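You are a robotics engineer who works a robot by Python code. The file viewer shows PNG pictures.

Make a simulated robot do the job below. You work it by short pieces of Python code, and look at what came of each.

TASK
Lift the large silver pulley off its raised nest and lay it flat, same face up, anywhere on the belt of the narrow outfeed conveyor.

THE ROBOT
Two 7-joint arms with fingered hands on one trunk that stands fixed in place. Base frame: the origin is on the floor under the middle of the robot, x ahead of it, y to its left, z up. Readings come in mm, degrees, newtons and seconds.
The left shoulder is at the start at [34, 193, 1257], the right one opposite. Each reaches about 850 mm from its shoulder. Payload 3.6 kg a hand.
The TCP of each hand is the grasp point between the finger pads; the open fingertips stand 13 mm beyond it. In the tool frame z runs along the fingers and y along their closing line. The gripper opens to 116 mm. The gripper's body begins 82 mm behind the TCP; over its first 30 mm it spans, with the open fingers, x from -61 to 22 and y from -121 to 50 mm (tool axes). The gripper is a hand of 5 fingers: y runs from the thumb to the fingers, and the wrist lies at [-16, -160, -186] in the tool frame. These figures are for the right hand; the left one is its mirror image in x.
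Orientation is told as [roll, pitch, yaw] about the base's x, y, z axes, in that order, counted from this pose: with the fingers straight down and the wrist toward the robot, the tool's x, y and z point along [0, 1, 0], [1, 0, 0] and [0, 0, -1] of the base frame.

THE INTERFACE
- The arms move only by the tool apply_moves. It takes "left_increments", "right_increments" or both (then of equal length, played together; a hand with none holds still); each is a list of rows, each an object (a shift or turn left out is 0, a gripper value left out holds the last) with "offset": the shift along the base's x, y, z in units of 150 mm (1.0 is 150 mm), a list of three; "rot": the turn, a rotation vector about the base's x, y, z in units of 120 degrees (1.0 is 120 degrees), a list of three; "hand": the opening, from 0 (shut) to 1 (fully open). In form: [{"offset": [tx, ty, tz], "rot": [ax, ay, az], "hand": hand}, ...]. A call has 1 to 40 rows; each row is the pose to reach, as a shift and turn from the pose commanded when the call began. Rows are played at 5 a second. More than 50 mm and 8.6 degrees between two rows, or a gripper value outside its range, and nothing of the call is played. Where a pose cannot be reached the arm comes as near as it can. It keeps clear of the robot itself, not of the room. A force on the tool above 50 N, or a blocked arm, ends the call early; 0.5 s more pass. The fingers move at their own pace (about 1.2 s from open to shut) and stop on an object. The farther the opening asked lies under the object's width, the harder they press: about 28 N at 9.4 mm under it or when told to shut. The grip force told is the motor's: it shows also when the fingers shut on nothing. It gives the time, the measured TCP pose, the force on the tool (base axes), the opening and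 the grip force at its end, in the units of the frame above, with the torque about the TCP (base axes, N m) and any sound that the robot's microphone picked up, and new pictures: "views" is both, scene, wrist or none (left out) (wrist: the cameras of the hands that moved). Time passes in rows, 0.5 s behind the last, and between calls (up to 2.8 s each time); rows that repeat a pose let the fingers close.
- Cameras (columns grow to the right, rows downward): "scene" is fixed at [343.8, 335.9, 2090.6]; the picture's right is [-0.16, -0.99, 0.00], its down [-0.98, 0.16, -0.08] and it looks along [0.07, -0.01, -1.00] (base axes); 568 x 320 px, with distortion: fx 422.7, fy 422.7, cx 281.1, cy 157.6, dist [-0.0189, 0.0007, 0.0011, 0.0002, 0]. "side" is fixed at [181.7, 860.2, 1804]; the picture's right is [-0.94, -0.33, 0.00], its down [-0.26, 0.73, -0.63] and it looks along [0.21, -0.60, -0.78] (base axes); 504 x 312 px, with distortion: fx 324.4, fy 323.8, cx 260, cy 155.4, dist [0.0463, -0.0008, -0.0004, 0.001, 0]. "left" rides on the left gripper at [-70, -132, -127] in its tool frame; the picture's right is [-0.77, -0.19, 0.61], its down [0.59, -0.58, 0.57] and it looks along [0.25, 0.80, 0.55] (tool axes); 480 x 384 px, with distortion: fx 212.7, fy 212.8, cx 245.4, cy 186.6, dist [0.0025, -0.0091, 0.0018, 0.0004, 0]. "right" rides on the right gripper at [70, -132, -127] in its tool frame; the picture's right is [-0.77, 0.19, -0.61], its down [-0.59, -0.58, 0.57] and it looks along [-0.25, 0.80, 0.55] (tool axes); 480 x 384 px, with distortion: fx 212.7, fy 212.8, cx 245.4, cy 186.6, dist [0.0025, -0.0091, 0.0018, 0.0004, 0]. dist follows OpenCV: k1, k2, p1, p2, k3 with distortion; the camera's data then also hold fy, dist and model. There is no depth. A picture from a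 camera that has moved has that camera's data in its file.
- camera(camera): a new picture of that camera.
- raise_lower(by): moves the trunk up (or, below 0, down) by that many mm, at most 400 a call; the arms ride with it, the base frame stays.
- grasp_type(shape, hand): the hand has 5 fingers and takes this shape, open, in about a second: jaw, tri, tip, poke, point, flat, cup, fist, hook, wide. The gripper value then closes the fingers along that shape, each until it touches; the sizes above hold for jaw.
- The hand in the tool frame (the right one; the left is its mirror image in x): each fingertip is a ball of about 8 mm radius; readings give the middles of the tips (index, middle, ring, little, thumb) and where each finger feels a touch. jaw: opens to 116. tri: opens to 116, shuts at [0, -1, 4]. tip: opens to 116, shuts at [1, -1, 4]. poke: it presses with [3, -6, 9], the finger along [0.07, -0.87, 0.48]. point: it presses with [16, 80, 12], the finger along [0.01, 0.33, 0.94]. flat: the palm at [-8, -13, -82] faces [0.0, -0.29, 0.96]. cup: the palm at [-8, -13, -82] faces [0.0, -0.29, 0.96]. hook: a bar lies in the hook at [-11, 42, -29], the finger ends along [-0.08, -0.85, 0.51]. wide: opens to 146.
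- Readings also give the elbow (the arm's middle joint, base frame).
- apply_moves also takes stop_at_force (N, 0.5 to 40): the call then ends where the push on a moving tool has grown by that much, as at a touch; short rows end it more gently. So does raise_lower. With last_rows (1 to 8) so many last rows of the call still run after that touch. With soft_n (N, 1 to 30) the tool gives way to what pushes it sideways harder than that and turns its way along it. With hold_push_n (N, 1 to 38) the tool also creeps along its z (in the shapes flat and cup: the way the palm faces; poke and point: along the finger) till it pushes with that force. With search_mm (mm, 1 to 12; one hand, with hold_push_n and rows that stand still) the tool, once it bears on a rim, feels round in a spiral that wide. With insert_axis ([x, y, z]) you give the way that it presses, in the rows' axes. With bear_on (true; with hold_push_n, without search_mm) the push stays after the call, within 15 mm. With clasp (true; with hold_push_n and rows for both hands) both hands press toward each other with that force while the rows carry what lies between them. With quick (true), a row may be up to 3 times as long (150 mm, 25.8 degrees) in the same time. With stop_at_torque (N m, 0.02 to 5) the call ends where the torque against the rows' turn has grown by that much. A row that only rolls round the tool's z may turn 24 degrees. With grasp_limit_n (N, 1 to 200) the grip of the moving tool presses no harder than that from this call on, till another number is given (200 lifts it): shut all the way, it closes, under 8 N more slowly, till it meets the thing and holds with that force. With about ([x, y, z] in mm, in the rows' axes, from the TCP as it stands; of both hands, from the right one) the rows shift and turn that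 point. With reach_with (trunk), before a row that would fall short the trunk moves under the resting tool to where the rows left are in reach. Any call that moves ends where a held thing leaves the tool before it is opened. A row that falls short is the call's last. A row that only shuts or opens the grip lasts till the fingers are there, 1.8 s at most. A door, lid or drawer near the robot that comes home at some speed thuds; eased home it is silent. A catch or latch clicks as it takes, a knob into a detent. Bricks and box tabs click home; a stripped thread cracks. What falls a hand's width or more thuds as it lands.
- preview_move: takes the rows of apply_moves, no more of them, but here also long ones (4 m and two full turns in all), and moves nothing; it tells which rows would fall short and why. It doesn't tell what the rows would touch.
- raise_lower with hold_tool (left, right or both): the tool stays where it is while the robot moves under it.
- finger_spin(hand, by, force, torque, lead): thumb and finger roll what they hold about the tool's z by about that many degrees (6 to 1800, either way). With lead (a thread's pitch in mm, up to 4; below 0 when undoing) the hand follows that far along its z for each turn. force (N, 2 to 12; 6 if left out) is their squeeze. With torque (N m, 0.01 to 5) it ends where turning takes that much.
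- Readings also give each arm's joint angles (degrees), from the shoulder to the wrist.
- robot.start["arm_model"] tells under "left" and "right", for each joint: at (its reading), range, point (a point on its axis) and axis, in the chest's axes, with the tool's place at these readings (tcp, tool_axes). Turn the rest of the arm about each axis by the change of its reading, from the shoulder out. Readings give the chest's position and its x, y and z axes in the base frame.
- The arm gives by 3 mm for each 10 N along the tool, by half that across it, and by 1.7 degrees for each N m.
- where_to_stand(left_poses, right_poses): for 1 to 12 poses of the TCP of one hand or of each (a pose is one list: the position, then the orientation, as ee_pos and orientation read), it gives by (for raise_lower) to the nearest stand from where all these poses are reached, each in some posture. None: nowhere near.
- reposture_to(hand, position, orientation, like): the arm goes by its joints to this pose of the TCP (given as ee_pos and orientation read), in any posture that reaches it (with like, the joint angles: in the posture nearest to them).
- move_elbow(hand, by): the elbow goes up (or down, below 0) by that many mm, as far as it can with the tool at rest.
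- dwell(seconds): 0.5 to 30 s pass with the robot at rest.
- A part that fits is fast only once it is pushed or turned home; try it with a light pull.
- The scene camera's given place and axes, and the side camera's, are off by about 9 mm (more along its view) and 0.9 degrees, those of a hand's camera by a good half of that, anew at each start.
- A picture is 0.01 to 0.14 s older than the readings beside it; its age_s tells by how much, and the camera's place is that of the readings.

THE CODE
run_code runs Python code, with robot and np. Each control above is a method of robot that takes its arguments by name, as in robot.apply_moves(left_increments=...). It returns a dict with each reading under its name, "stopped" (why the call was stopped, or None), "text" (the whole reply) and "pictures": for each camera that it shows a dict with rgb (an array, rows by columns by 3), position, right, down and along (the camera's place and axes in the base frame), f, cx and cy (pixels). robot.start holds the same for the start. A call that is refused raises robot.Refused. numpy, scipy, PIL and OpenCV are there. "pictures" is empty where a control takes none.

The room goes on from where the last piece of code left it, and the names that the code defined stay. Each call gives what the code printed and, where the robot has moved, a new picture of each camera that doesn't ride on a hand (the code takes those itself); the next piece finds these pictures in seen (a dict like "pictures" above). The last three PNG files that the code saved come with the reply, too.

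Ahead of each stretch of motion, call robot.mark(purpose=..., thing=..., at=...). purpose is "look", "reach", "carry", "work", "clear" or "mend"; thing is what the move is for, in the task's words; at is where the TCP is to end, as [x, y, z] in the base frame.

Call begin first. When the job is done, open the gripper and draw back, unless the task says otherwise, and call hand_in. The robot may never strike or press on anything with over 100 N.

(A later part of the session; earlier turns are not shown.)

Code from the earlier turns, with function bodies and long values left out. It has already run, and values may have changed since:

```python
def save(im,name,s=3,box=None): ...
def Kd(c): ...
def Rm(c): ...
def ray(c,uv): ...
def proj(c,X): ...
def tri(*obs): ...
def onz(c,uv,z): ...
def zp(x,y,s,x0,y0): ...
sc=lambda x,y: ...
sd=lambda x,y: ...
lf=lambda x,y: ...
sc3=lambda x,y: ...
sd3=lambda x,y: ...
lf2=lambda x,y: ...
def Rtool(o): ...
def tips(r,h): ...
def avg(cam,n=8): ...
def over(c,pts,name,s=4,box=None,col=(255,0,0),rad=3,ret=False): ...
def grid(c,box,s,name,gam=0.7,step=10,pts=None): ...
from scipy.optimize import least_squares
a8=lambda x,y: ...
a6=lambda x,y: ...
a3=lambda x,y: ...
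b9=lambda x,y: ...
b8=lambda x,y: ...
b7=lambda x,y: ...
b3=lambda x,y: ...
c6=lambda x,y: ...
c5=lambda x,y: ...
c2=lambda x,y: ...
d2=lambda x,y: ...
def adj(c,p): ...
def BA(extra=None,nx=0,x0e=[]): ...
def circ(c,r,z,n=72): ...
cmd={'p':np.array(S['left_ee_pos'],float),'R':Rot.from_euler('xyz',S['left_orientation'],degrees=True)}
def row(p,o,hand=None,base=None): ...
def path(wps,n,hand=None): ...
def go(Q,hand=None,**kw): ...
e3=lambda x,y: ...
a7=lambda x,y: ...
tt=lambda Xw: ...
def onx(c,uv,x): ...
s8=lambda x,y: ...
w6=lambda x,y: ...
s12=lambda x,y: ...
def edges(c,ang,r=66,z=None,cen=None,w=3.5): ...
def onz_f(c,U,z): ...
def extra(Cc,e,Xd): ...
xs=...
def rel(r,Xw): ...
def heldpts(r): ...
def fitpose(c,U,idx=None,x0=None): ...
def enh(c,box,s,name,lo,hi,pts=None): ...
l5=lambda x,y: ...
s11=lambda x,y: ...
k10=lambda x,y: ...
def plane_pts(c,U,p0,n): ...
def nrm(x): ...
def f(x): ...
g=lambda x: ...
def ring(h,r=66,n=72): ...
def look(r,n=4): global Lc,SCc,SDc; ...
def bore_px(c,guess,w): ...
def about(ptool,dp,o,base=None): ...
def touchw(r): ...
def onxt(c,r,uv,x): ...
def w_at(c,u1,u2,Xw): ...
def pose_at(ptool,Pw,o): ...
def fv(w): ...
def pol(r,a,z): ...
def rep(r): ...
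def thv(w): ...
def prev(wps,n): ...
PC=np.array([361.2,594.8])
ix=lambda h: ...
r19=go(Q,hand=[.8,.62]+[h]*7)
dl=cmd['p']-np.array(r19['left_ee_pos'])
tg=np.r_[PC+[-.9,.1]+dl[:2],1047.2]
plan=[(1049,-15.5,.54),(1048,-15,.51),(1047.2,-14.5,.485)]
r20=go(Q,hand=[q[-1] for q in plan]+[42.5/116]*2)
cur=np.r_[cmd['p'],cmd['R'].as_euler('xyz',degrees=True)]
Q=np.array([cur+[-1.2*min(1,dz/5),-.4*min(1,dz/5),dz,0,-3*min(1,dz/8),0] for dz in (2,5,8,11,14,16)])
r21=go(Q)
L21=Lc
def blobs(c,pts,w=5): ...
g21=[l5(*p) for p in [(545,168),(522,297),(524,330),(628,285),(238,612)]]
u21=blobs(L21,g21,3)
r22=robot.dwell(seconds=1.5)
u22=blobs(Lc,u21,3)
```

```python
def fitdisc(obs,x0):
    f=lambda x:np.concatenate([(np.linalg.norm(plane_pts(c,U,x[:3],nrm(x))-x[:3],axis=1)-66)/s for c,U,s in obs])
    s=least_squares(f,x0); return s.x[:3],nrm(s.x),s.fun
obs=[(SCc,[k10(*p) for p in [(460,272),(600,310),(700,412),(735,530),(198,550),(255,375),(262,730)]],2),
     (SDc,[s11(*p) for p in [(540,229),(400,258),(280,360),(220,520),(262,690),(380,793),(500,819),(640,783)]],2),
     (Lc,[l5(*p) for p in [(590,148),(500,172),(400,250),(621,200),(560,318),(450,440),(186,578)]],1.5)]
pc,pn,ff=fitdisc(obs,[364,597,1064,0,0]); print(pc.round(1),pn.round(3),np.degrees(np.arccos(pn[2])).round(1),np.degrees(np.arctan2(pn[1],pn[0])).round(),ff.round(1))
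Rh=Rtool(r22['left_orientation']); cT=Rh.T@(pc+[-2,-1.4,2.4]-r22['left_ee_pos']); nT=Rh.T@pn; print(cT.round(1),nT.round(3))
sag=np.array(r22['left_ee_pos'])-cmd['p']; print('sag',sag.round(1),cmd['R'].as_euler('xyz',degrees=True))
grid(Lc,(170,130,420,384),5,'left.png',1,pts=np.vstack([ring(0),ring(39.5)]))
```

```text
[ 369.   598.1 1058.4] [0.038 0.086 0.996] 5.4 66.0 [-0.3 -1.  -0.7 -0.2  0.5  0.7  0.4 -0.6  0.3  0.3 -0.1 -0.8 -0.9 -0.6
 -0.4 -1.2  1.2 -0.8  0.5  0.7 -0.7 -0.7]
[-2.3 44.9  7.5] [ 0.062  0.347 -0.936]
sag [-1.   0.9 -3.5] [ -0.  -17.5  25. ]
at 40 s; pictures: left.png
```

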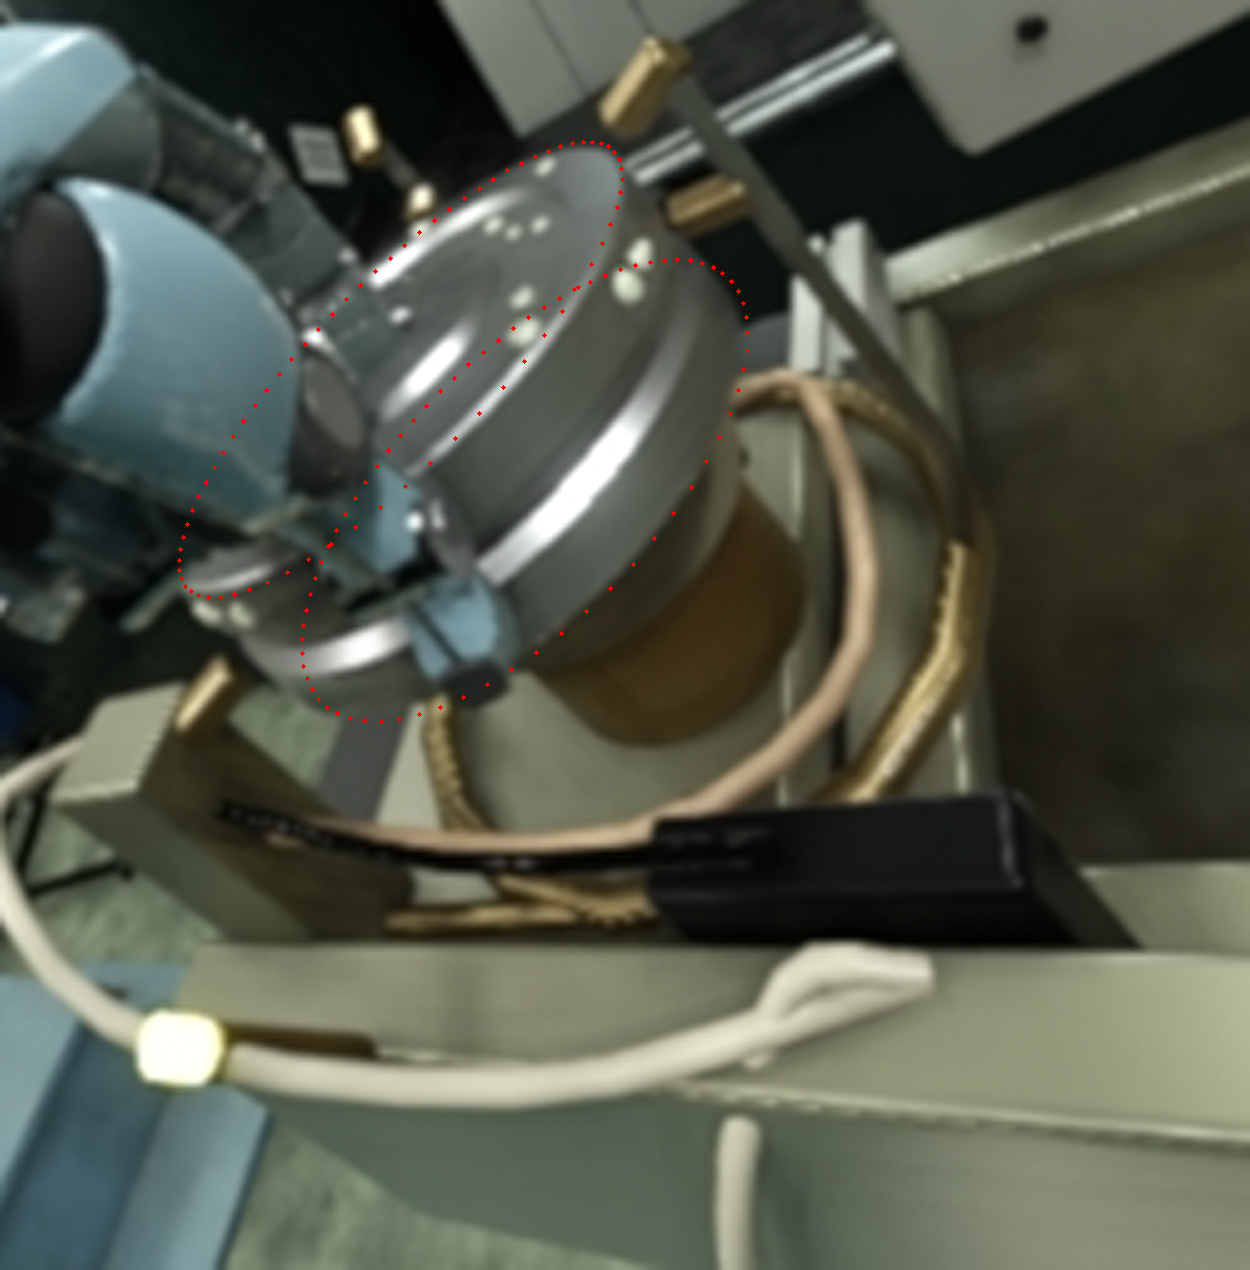

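```python
from PIL import Image
SDc=adj(avg('side',4),xs[6:12]);SCc=adj(avg('scene',4),xs[0:6]);Lc=adj(avg('left',4),xs[12:18])
belt=np.array([[327.5,530,915],[327.5,400,915],[327.5,300,915],[327.5,200,915],[513.5,530,915],[513.5,400,915],[513.5,300,915],[513.5,200,915]])
tgt=circ(np.array([425,350,897]),66,897,24) if False else np.array([[425+66*np.cos(a),350+66*np.sin(a),897] for a in np.linspace(0,2*np.pi,24)])
pts=np.vstack([belt,tgt])
grid(SCc,(120,60,420,260),4,'scene.png',1,pts=pts)
grid(SDc,(150,90,400,312),5,'side.png',1,pts=pts)
grid(Lc,(0,0,480,384),2,'left.png',1,pts=pts)
for pit in (-17.5,-21):
  for yw in (-10,0,10):
    wps=[((335,577,1120),(0,pit,25)),((350,555,1140),(0,pit,22)),((372,490,1135),(0,pit,10+yw/3)),((380,410,1100),(0,pit,yw/1.5+2)),((386,360,1000),(0,pit,yw)),((386,355,925),(0,pit,yw))]
    print(pit,yw,prev(wps,36))
```

```text
-17.5 -10 every row is in reach
-17.5 0 every row is in reach
-17.5 10 every row is in reach
-21 -10 every row is in reach
-21 0 every row is in reach
-21 10 every row is in reach
at 40 s; pictures: scene, side, scene.png, side.png, left.png
```

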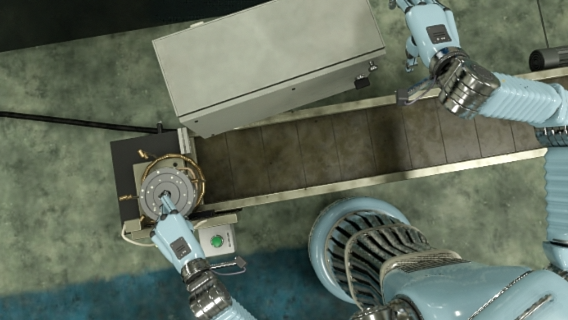

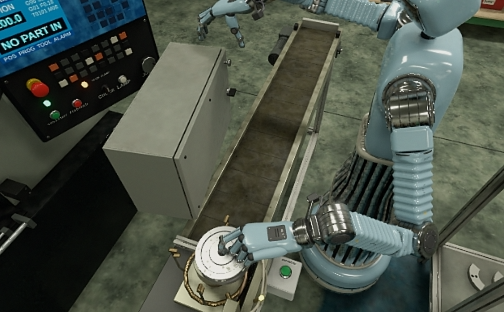

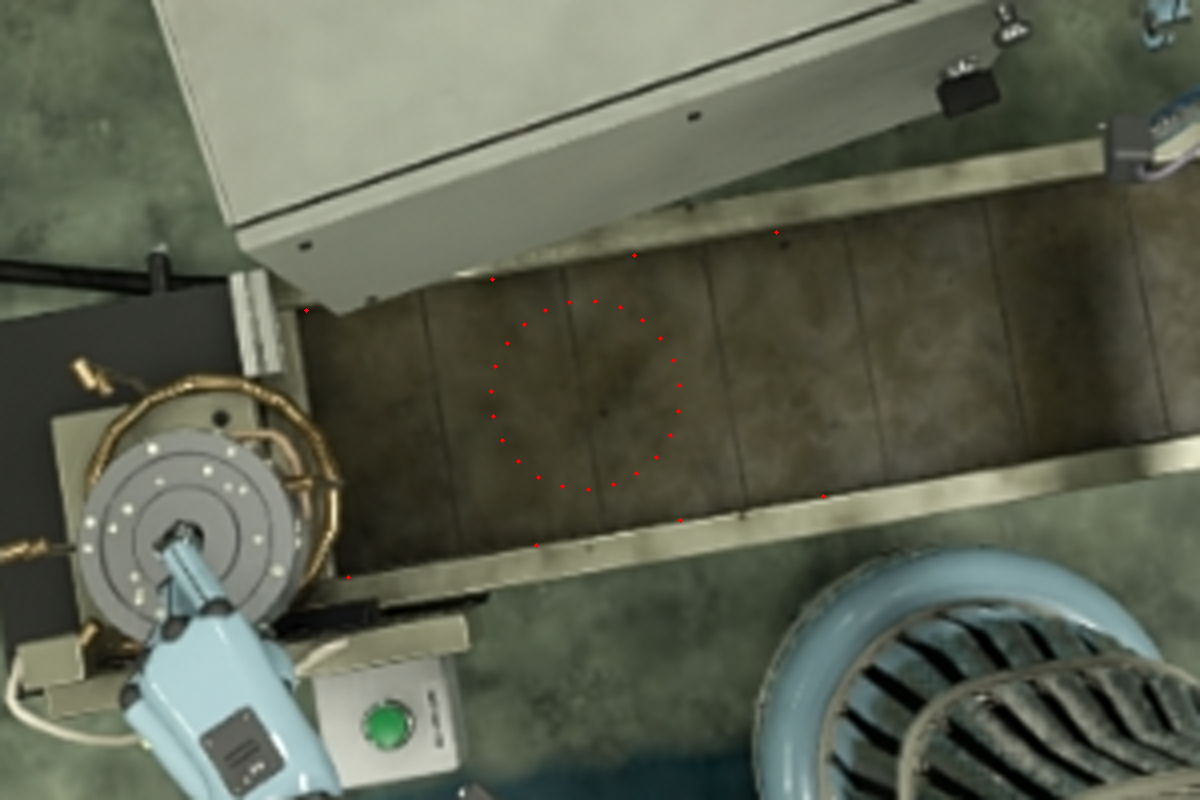

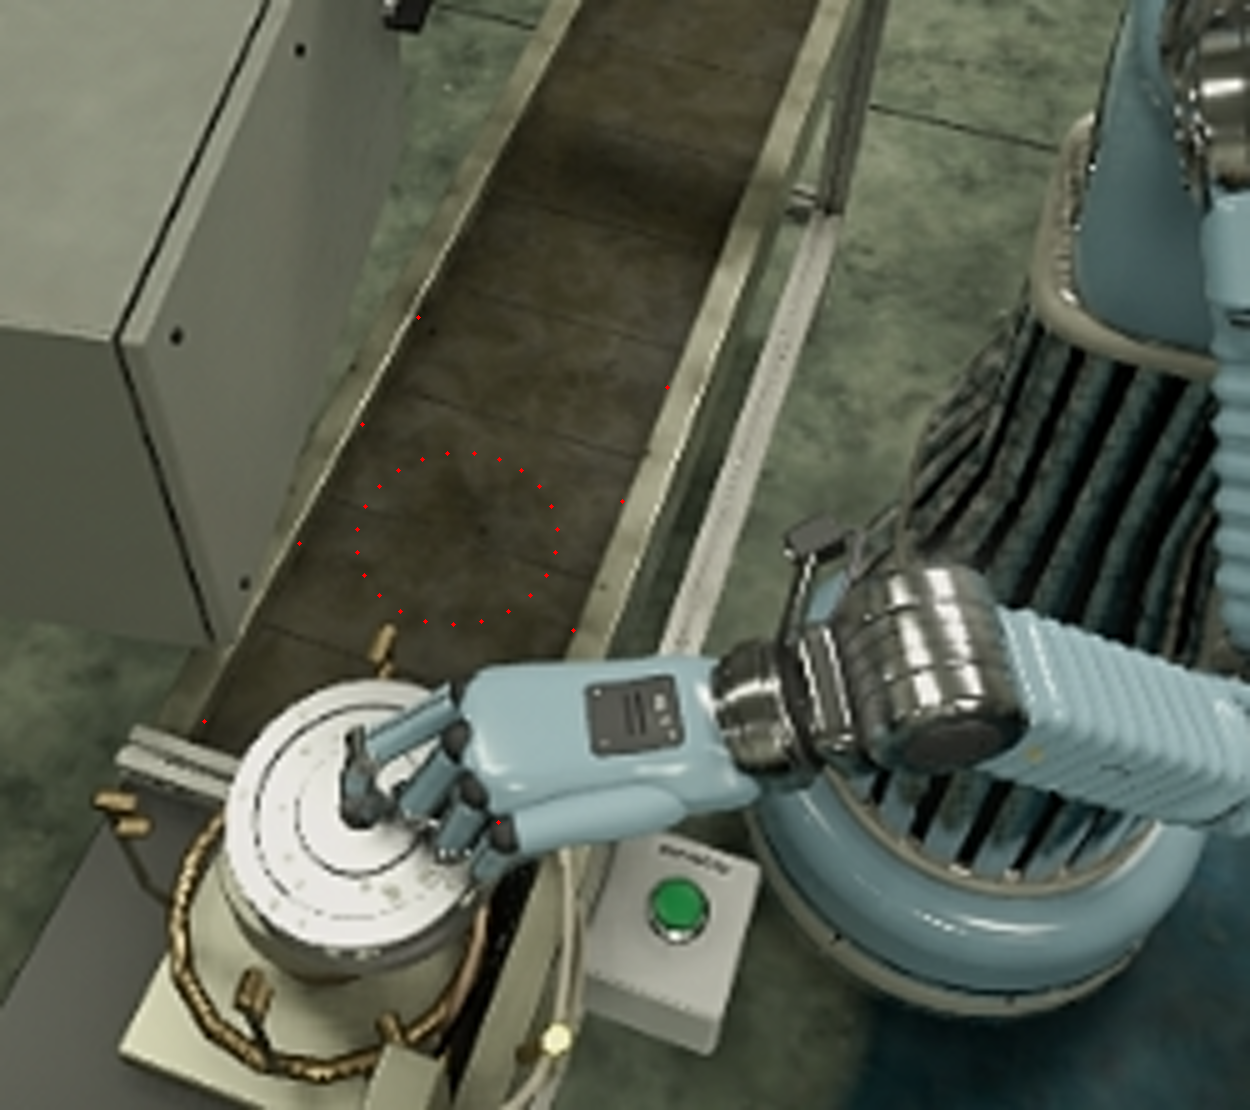

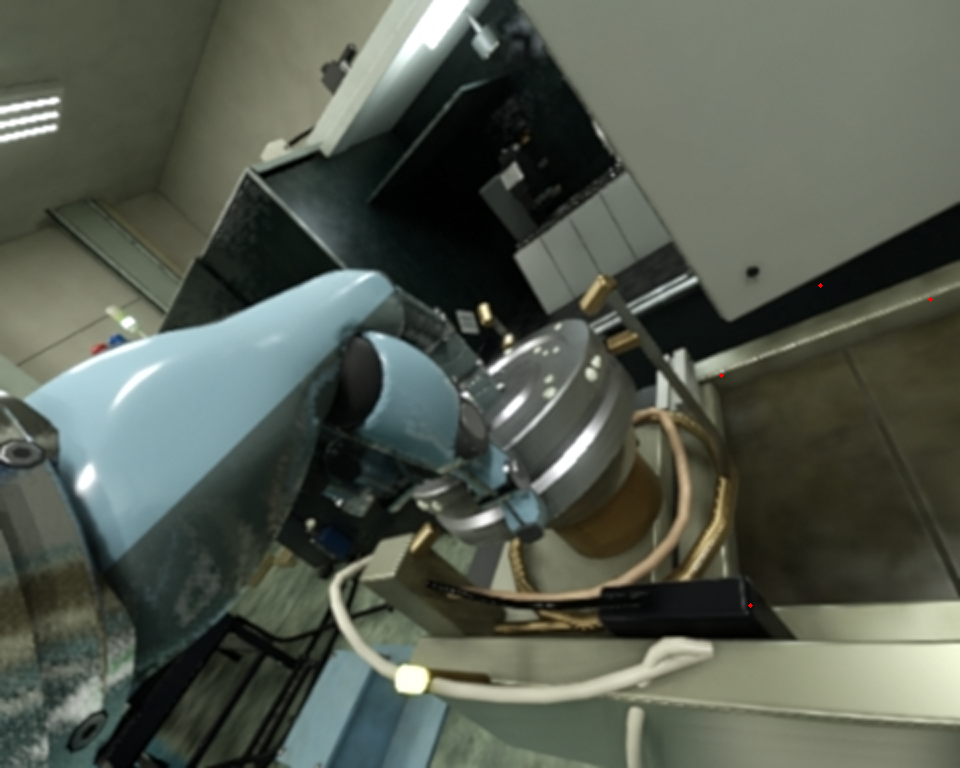

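```python
SDc=adj(avg('side',8),xs[6:12]);SCc=adj(avg('scene',8),xs[0:6]);Lc=adj(avg('left',8),xs[12:18])
Rt=Rtool(r22['left_orientation']);P0=np.array(r22['left_ee_pos'])
C0=P0+Rt@cT;N0=Rt@nT;print(C0,N0)
def ring(C,N,r=66,n=48):
    a=np.cross(N,[1,0,0]);a/=np.linalg.norm(a);b=np.cross(N,a)
    t=np.linspace(0,2*np.pi,n,endpoint=False)
    return C+r*(np.outer(np.cos(t),a)+np.outer(np.sin(t),b))
pts=np.vstack([ring(C0,N0),[[388,535,1075],[388,510,1085]]])
grid(SCc,(115,140,215,240),12,'scene.png',1,pts=pts)
grid(SDc,(160,205,270,312),11,'side.png',1,pts=pts)
grid(Lc,(190,120,380,300),6,'left.png',1,pts=pts)
```

```text
[ 366.97389776  596.65347313 1060.79570384] [0.03784924 0.08571076 0.99560087]
at 40 s; pictures: scene.png, side.png, left.png
```

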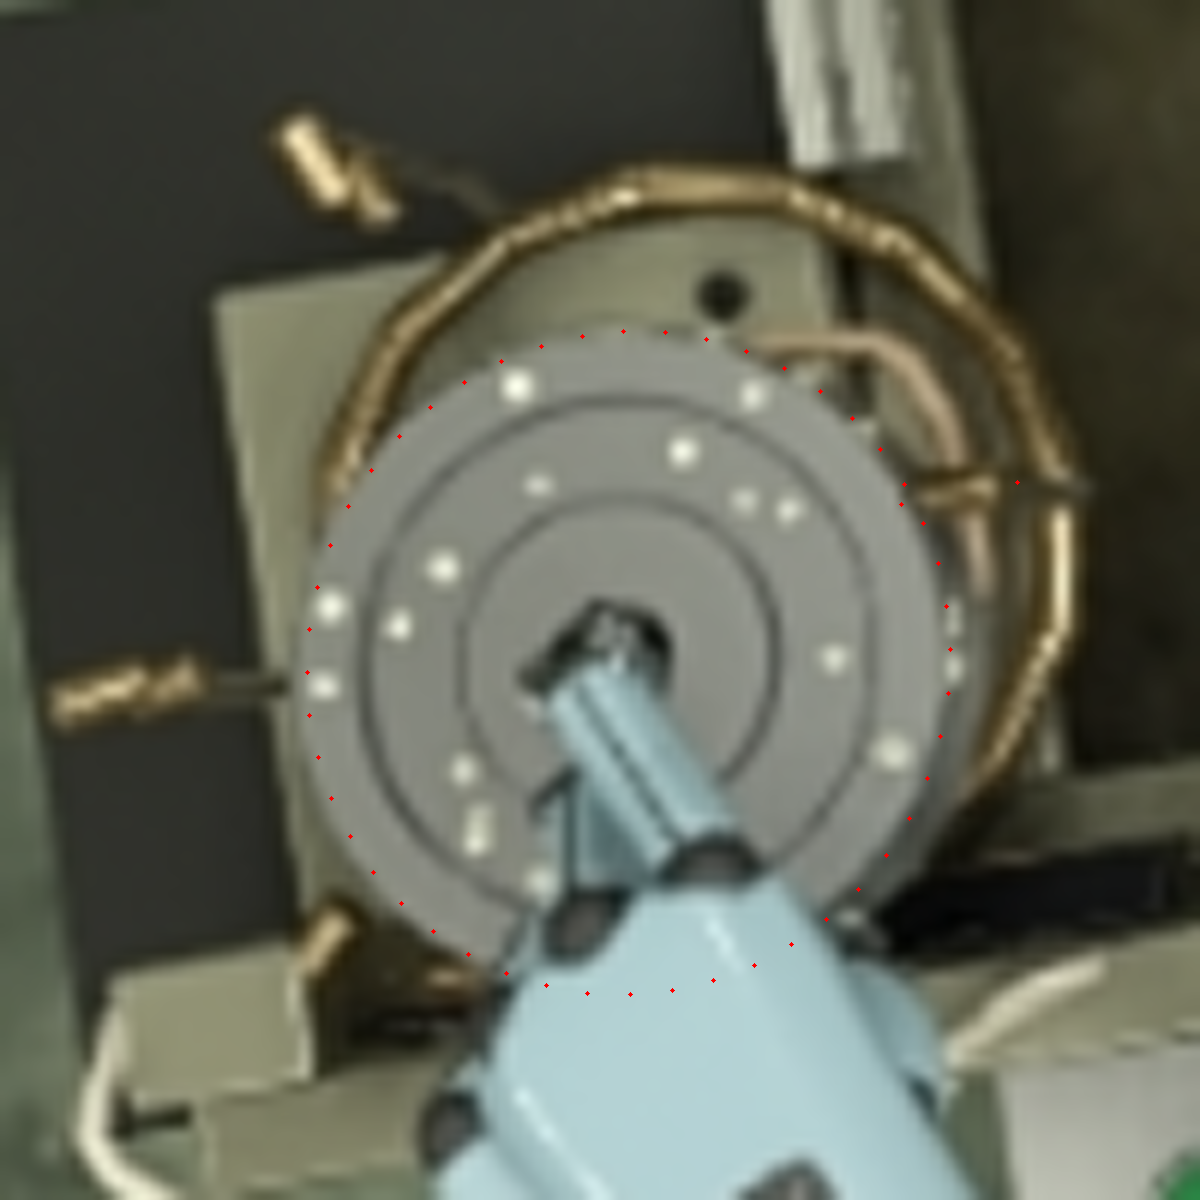

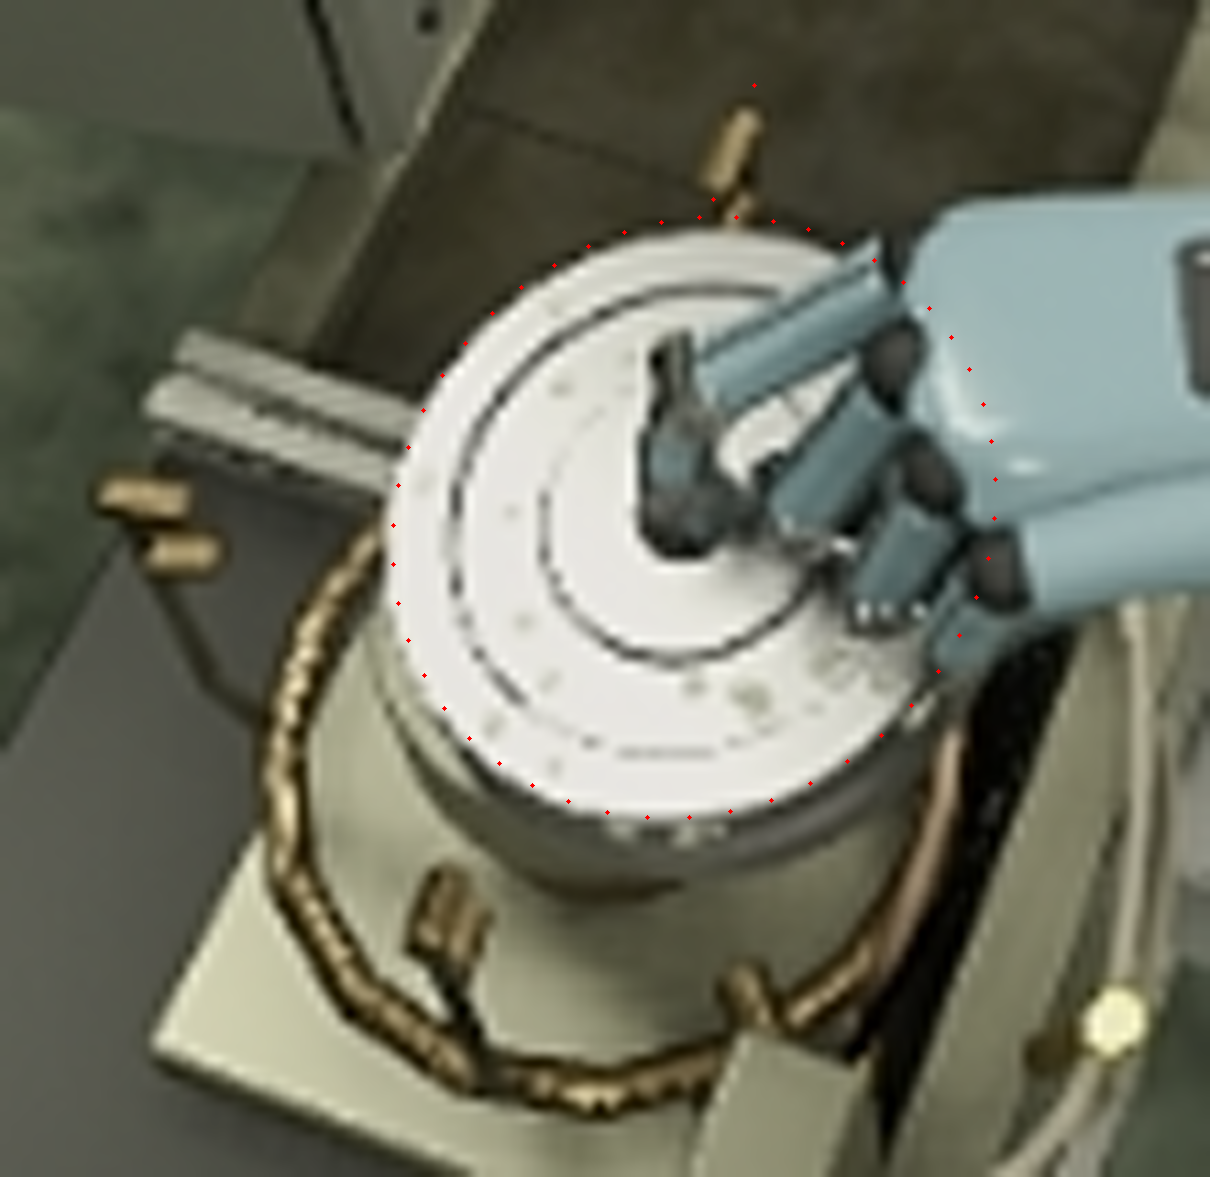

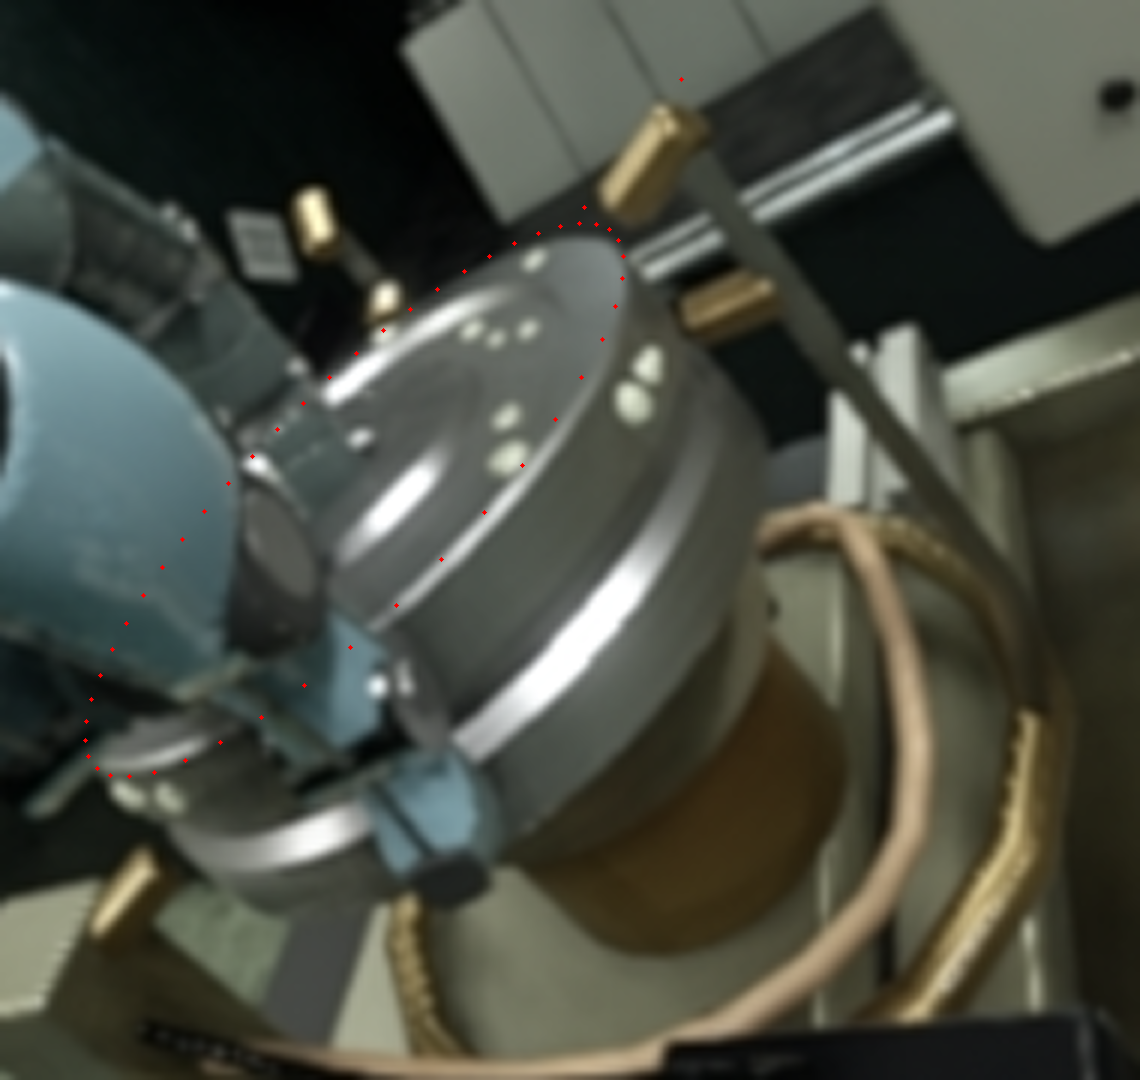

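```python
def S(u,v): return (SCc,(115+u/12-.5,140+v/12-.5))
def D(u,v): return (SDc,(160+u/11-.5,205+v/11-.5))
def L(u,v): return (Lc,(190+u/6-.5,120+v/6-.5))
Ct=tri(S(912,497),D(718,188),L(618,208));Cb=tri(S(1000,487),D(745,115),L(683,118));print('C',Ct,Cb)
Cl=tri(D(735,225),L(690,322));print('C low',Cl)
Dt=tri(S(343,912),D(738,972),L(148,860));print('D',Dt)
At=tri(S(338,195),D(188,500),L(322,250));print('A',At)
Bt=tri(S(135,690),D(448,875));print('B',Bt)
Ctrue=P0+Rt@np.array([-1.0,43.5,8.5]);print(Ctrue)
obs={'Ct':Ct[0],'Cb':Cb[0],'Cl':Cl[0],'D':Dt[0],'A':At[0],'B':np.array([377,686,1072.]),'cab':np.array([499,501,1120.])}
def clear(Q):
    out={k:1e9 for k in obs}
    for q in Q:
        o=np.array(q[3:])+[0,1.2,0];p=np.array(q[:3])+[-1,1,-3.5]
        R=Rtool(o);C=p+R@cT;N=R@nT
        for k,X in obs.items():
            if k=='cab': X=np.r_[X[:2],C[2]]
            d=X-C;h=d@N;rr=np.linalg.norm(d-h*N)
            dz=max(h,-39.5-h,0);dr=max(rr-66,0)
            out[k]=min(out[k],round(float(np.hypot(dz,dr)),1))
    return out
print('now',clear([np.r_[cmd['p'],0,-17.5,25]]))
W=[((331,587,1066),(0,-17.5,25)),((336,590,1100),(0,-17.5,25)),((340,585,1135),(0,-17.5,24)),((350,555,1150),(0,-17.5,21)),((368,485,1146),(0,-18,13)),((378,405,1105),(0,-18.5,5)),((383,365,1020),(0,-19,1)),((383,358,960),(0,-19,0))]
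print(clear(path(W,400)));print(prev(W,40))
Q=path(W,40);print(np.c_[Q,np.r_[0,np.linalg.norm(np.diff(Q[:,:3],axis=0),axis=1)]].round(1))
```

```text
C (array([ 389.2,  531.7, 1072.2]), [1.6, 0.9, 1.0]) (array([ 388.5,  514.3, 1079.3]), [0.6, 0.5, 0.8])
C low (array([ 386.4,  530. , 1050. ]), [2.1, 2.1])
D (array([ 326.8,  673. , 1019.8]), [0.2, 0.3, 0.1])
A (array([ 467. ,  636.7, 1071.3]), [0.6, 0.7, 0.9])
B (array([ 377.7,  689. , 1076.6]), [0.5, 0.5])
[ 365.42450381  597.34687778 1059.45065686]
now {'Ct': 7.4, 'Cb': 23.7, 'Cl': 2.6, 'D': 22.5, 'A': 44.5, 'B': 29.5, 'cab': 97.1}
{'Ct': 7.1, 'Cb': 15.1, 'Cl': 2.6, 'D': 18.4, 'A': 30.0, 'B': 13.4, 'cab': 21.9}
every row is in reach
[[ 326.3  579.3 1059.3   -0.   -17.5   25.     0. ]
 [ 327.3  581.1 1060.3   -0.   -17.5   25.     2.3]
 [ 328.9  583.9 1062.2   -0.   -17.5   25.     3.8]
 [ 330.7  586.7 1065.2   -0.   -17.5   25.     4.4]
 [ 332.   587.8 1069.8    0.   -17.5   25.     4.9]
 [ 333.3  588.8 1076.6    0.   -17.5   25.     7. ]
 [ 334.4  589.5 1085.5    0.   -17.5   25.     9. ]
 [ 335.5  590.  1095.8    0.   -17.5   25.    10.4]
 [ 336.8  589.8 1106.9    0.   -17.5   25.    11.2]
 [ 337.9  588.5 1119.9    0.   -17.5   24.7   13.1]
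 [ 339.3  586.  1132.     0.   -17.5   24.2   12.4]
 [ 342.   580.4 1140.4    0.   -17.5   23.5   10.5]
 [ 346.3  567.2 1147.5    0.   -17.5   22.2   15.7]
 [ 350.7  552.6 1150.     0.   -17.5   20.7   15.4]
 [ 354.9  538.4 1149.7    0.   -17.6   19.2   14.8]
 [ 359.2  523.2 1149.     0.   -17.7   17.4   15.8]
 [ 363.3  507.5 1148.     0.   -17.8   15.5   16.3]
 [ 366.8  491.8 1146.7    0.   -18.    13.7   16.2]
 [ 369.4  476.2 1144.6    0.   -18.1   12.1   16. ]
 [ 371.7  459.8 1139.7    0.   -18.2   10.4   17.3]
 [ 373.7  443.3 1132.4    0.   -18.2    8.8   18.1]
 [ 375.4  427.9 1123.5    0.   -18.3    7.2   17.9]
 [ 376.9  414.5 1113.7    0.   -18.4    5.9   16.7]
 [ 378.1  403.8 1103.7    0.   -18.5    4.9   14.6]
 [ 379.3  394.8 1092.3    0.   -18.6    4.    14.6]
 [ 380.5  386.6 1079.     0.   -18.7    3.2   15.7]
 [ 381.5  379.5 1064.8    0.   -18.8    2.5   15.9]
 [ 382.2  373.6 1050.5    0.   -18.9    1.9   15.5]
 [ 382.7  369.1 1036.8    0.   -19.     1.5   14.4]
 [ 383.   365.9 1024.3    0.   -19.     1.1   13. ]
 [ 383.   363.7 1013.     0.   -19.     0.8   11.5]
 [ 383.   361.9 1002.6    0.   -19.     0.6   10.6]
 [ 383.   360.5  993.1    0.   -19.     0.4    9.6]
 [ 383.   359.4  984.6    0.   -19.     0.3    8.5]
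 [ 383.   358.7  977.2    0.   -19.     0.2    7.4]
 [ 383.   358.3  971.1    0.   -19.     0.1    6.1]
 [ 383.   358.1  966.3    0.   -19.     0.     4.8]
 [ 383.   358.   962.8    0.   -19.     0.     3.5]
 [ 383.   358.   960.7    0.   -19.     0.     2.1]
 [ 383.   358.   960.     0.   -19.    -0.     0.7]]
at 40 s; pictures: scene, side
```

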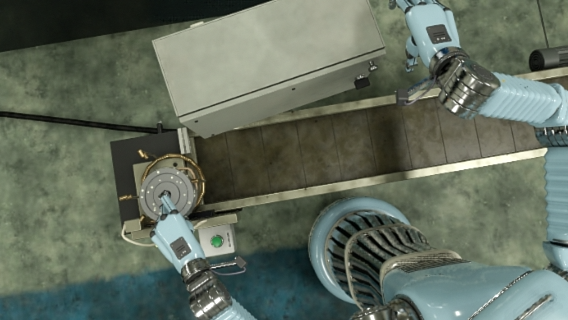

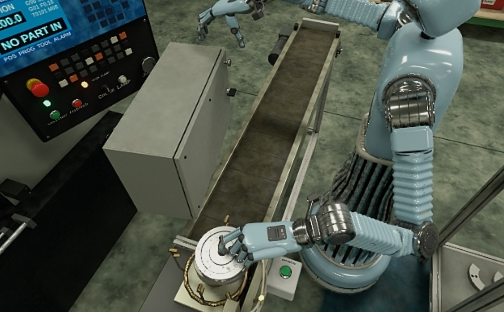

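```python
W=[((328,586,1067),(0,-17.5,25)),((330,591,1098),(0,-17.5,25)),((333,587,1136),(0,-17.5,24)),((344,555,1151),(0,-17.5,21)),((362,485,1146),(0,-18,13)),((375,405,1105),(0,-18.5,5)),((381,365,1020),(0,-19,1)),((382,358,958),(0,-19,0))]
print(clear(path(W,400)));t=prev(W,40);print(t)
assert t.startswith('every row')
robot.mark(purpose='carry',thing='large silver pulley',at=[382,358,925])
r23=go(path(W,40))
SDc=adj(avg('side',4),xs[6:12]);SCc=adj(avg('scene',4),xs[0:6]);Lc=adj(avg('left',4),xs[12:18])
Rt=Rtool(r23['left_orientation']);P0=np.array(r23['left_ee_pos'])
C0=P0+Rt@cT;N0=Rt@nT;print(C0,N0)
pts=np.vstack([ring(C0,N0),belt])
grid(SCc,(210,110,320,220),10,'scene.png',1,pts=pts)
grid(SDc,(190,130,320,250),9,'side.png',1,pts=pts)
grid(Lc,(190,110,420,340),5,'left.png',1,pts=pts)
```

```text
{'Ct': 6.9, 'Cb': 13.9, 'Cl': 2.6, 'D': 18.1, 'A': 35.5, 'B': 13.0, 'cab': 27.5}
every row is in reach
clock: 49.0
left_ee_pos: [382.1, 358.6, 958.1]
left_orientation: [-0.1, -18.8, 0.0]
left_ft_force: [0.6, -0.4, -13.7]
left_ft_torque: [0.02, 0.6, -0.01]
left_grip_width: 57.6
left_finger_force: 28.2
left_shape: tip
left_fingertips: [[-1.3, 36.0, 5.5], [8.8, -18.4, -53.2], [26.4, -24.2, -64.7], [38.4, -26.4, -72.0], [-1.4, -34.6, 5.4]]
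left_touch: [[-0.9, 33.1, 5.7], -, -, -, [-2.6, -20.8, -12.1]]
left_joint angles: [-24.9, 18.9, 27.9, 133.9, 47.6, -48.4, -14.9]
left_elbow: [-92.5, 301.5, 990.5]
left joints allow a turn about the tool's z of: [290.0, -20.0]
trunk travel left (down, up): [-450.0, 312.0]
chest position: [16.7, 1.2, 1256.6]
chest axes: [[0.9986, 0.0, -0.052], [0.0, 1.0, -0.001], [0.052, 0.001, 0.9986]]
[427.06866791 356.30363684 965.46805816] [0.02706652 0.06331771 0.99762632]
at 49 s; pictures: scene, side, scene.png, side.png, left.png
```

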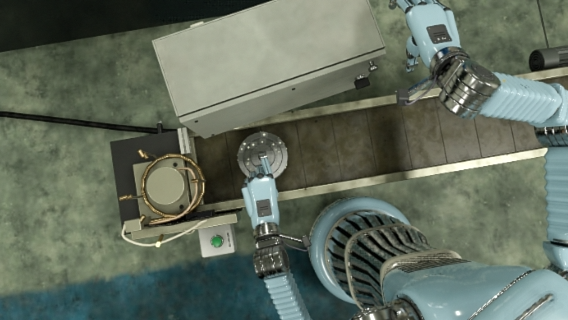

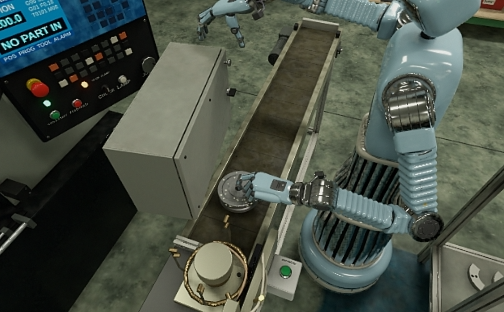

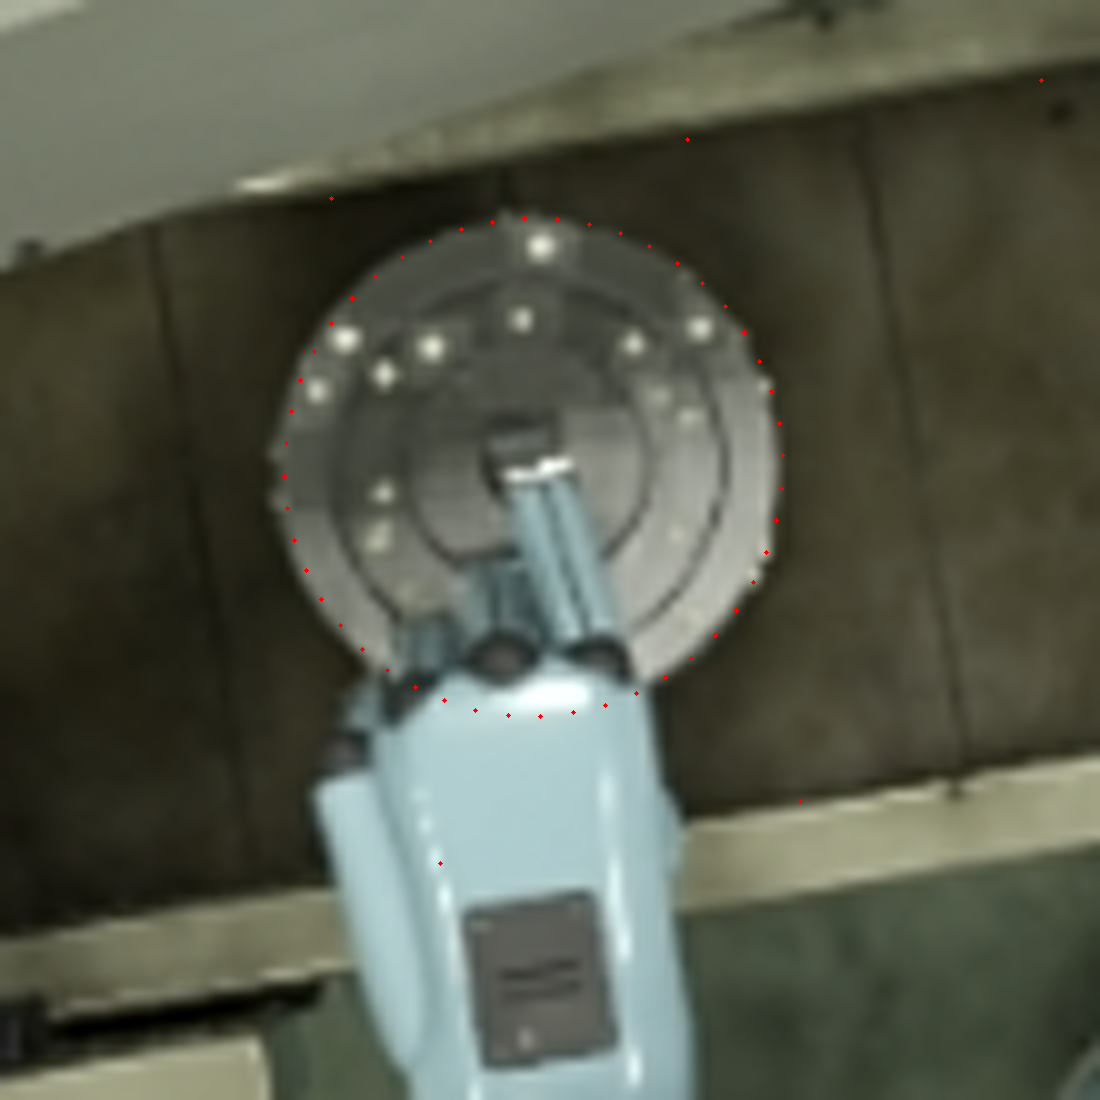

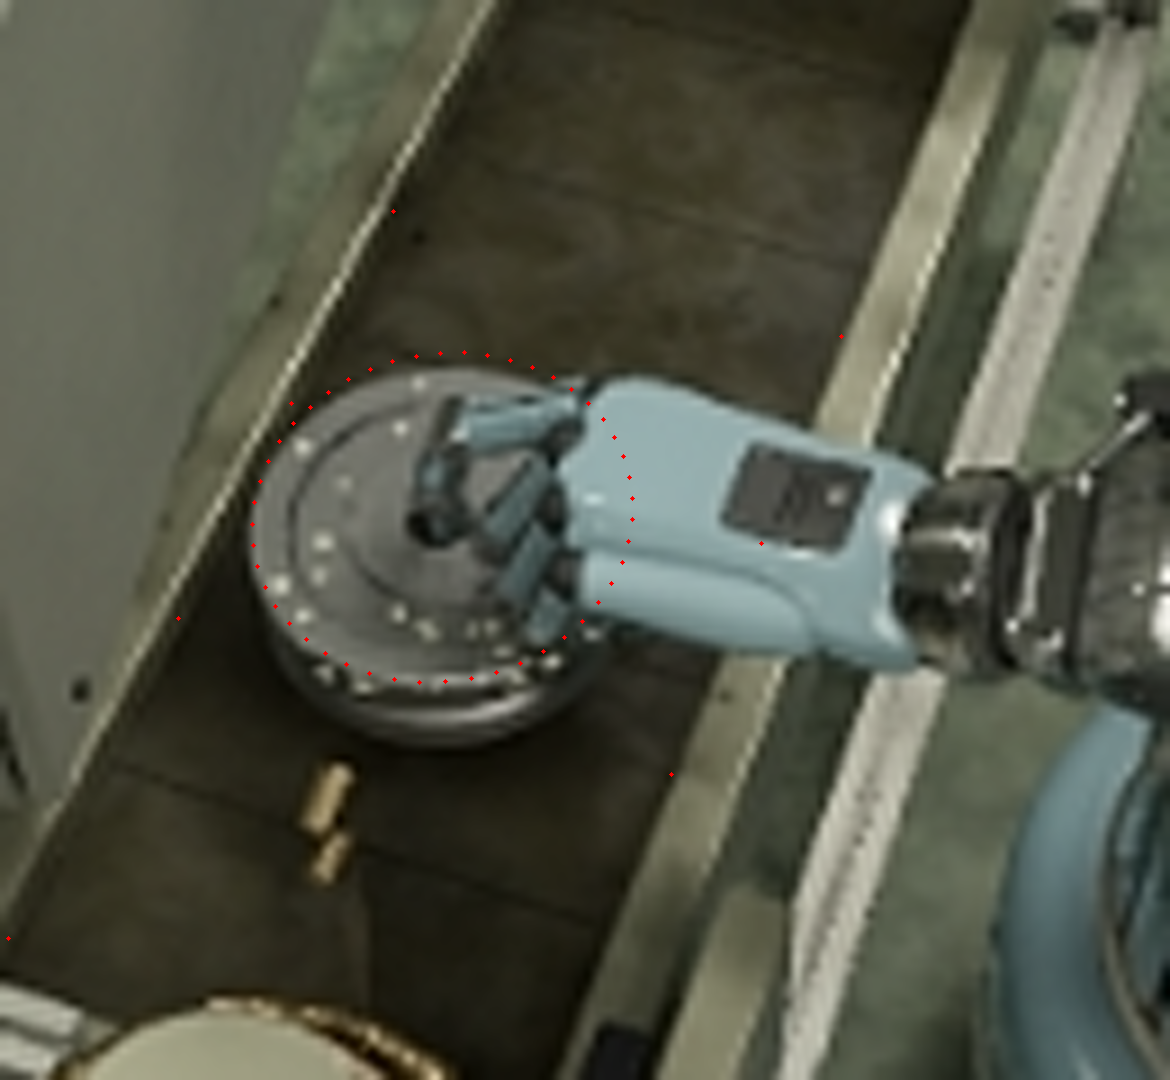

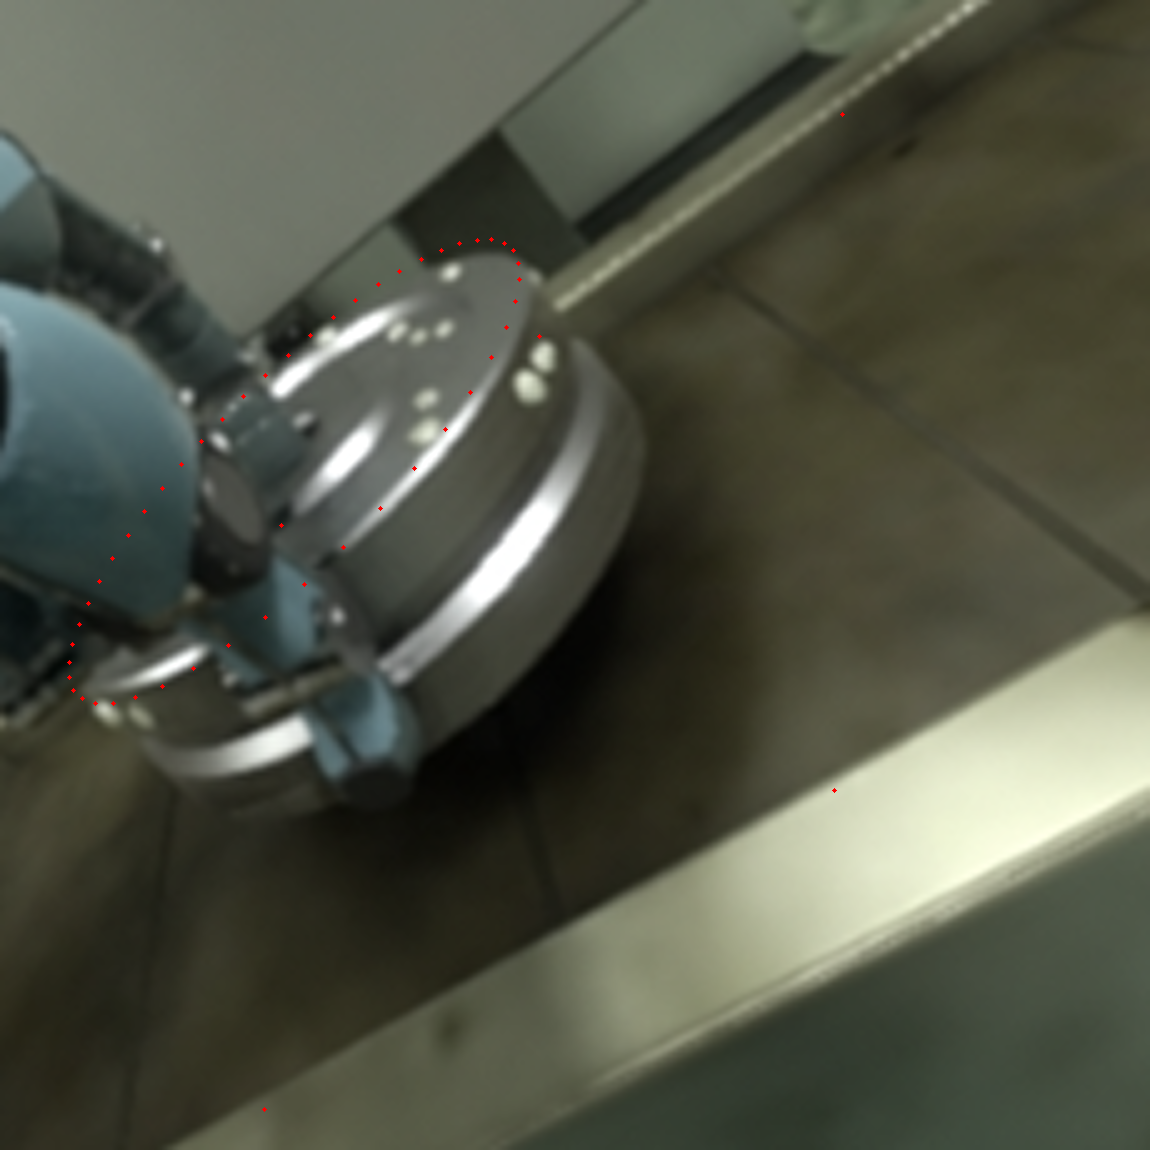

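```python
zs=[956,952.5,948.5,944.5,941.5,939.5,938,936.5,935,933.5,932,930.5,929,927.5,926,924.5]
Q=np.array([[382-min(1,(958-z)/20),358,z,0,-19,0] for z in zs])
r24=go(Q,stop_at_force=12)
def look2(r):
    global SDc,SCc,Lc,C0,N0
    SDc=adj(avg('side',6),xs[6:12]);SCc=adj(avg('scene',6),xs[0:6]);Lc=adj(avg('left',4),xs[12:18])
    Rt=Rtool(r['left_orientation']);P0=np.array(r['left_ee_pos'])
    C0=P0+Rt@cT;N0=Rt@nT;print(C0,N0)
    pts=np.vstack([ring(C0,N0),belt])
    grid(SCc,(210,110,320,220),10,'scene.png',1,pts=pts)
    grid(SDc,(190,130,320,250),9,'side.png',1,pts=pts)
    grid(Lc,(190,110,420,340),5,'left.png',0.8,pts=pts)
look2(r24)
```

```text
clock: 53.2
left_ee_pos: [380.2, 357.4, 929.2]
left_orientation: [-0.2, -19.7, -0.2]
left_ft_force: [-1.7, 0.3, -8.5]
left_ft_torque: [0.05, 0.15, 0.05]
left_grip_width: 56.7
left_finger_force: 27.9
left_shape: tip
left_fingertips: [[-0.6, 37.0, 6.7], [8.8, -18.4, -53.2], [26.4, -24.2, -64.7], [38.4, -26.4, -72.0], [-1.4, -34.6, 5.4]]
left_touch: [[-0.9, 32.4, 4.4], -, -, -, [-3.5, -19.9, -12.0]]
left_joint angles: [-27.0, 17.7, 24.9, 129.7, 49.7, -41.4, -20.4]
left_elbow: [-107.8, 291.8, 988.6]
left joints allow a turn about the tool's z of: [300.0, -20.0]
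trunk travel left (down, up): [-450.0, 313.0]
chest position: [16.3, 0.8, 1256.5]
chest axes: [[0.9987, 0.0, -0.0516], [0.0, 1.0, -0.0007], [0.0516, 0.0007, 0.9987]]
stopped in row 16 (left hand): the force on the tool changed by as much as was asked; the commanded pose now lies on the row's line, as far along as the tool got
[425.0376981  354.9339931  937.27727042] [0.01165754 0.06491038 0.997823  ]
at 53 s; pictures: scene, side, scene.png, side.png, left.png
```

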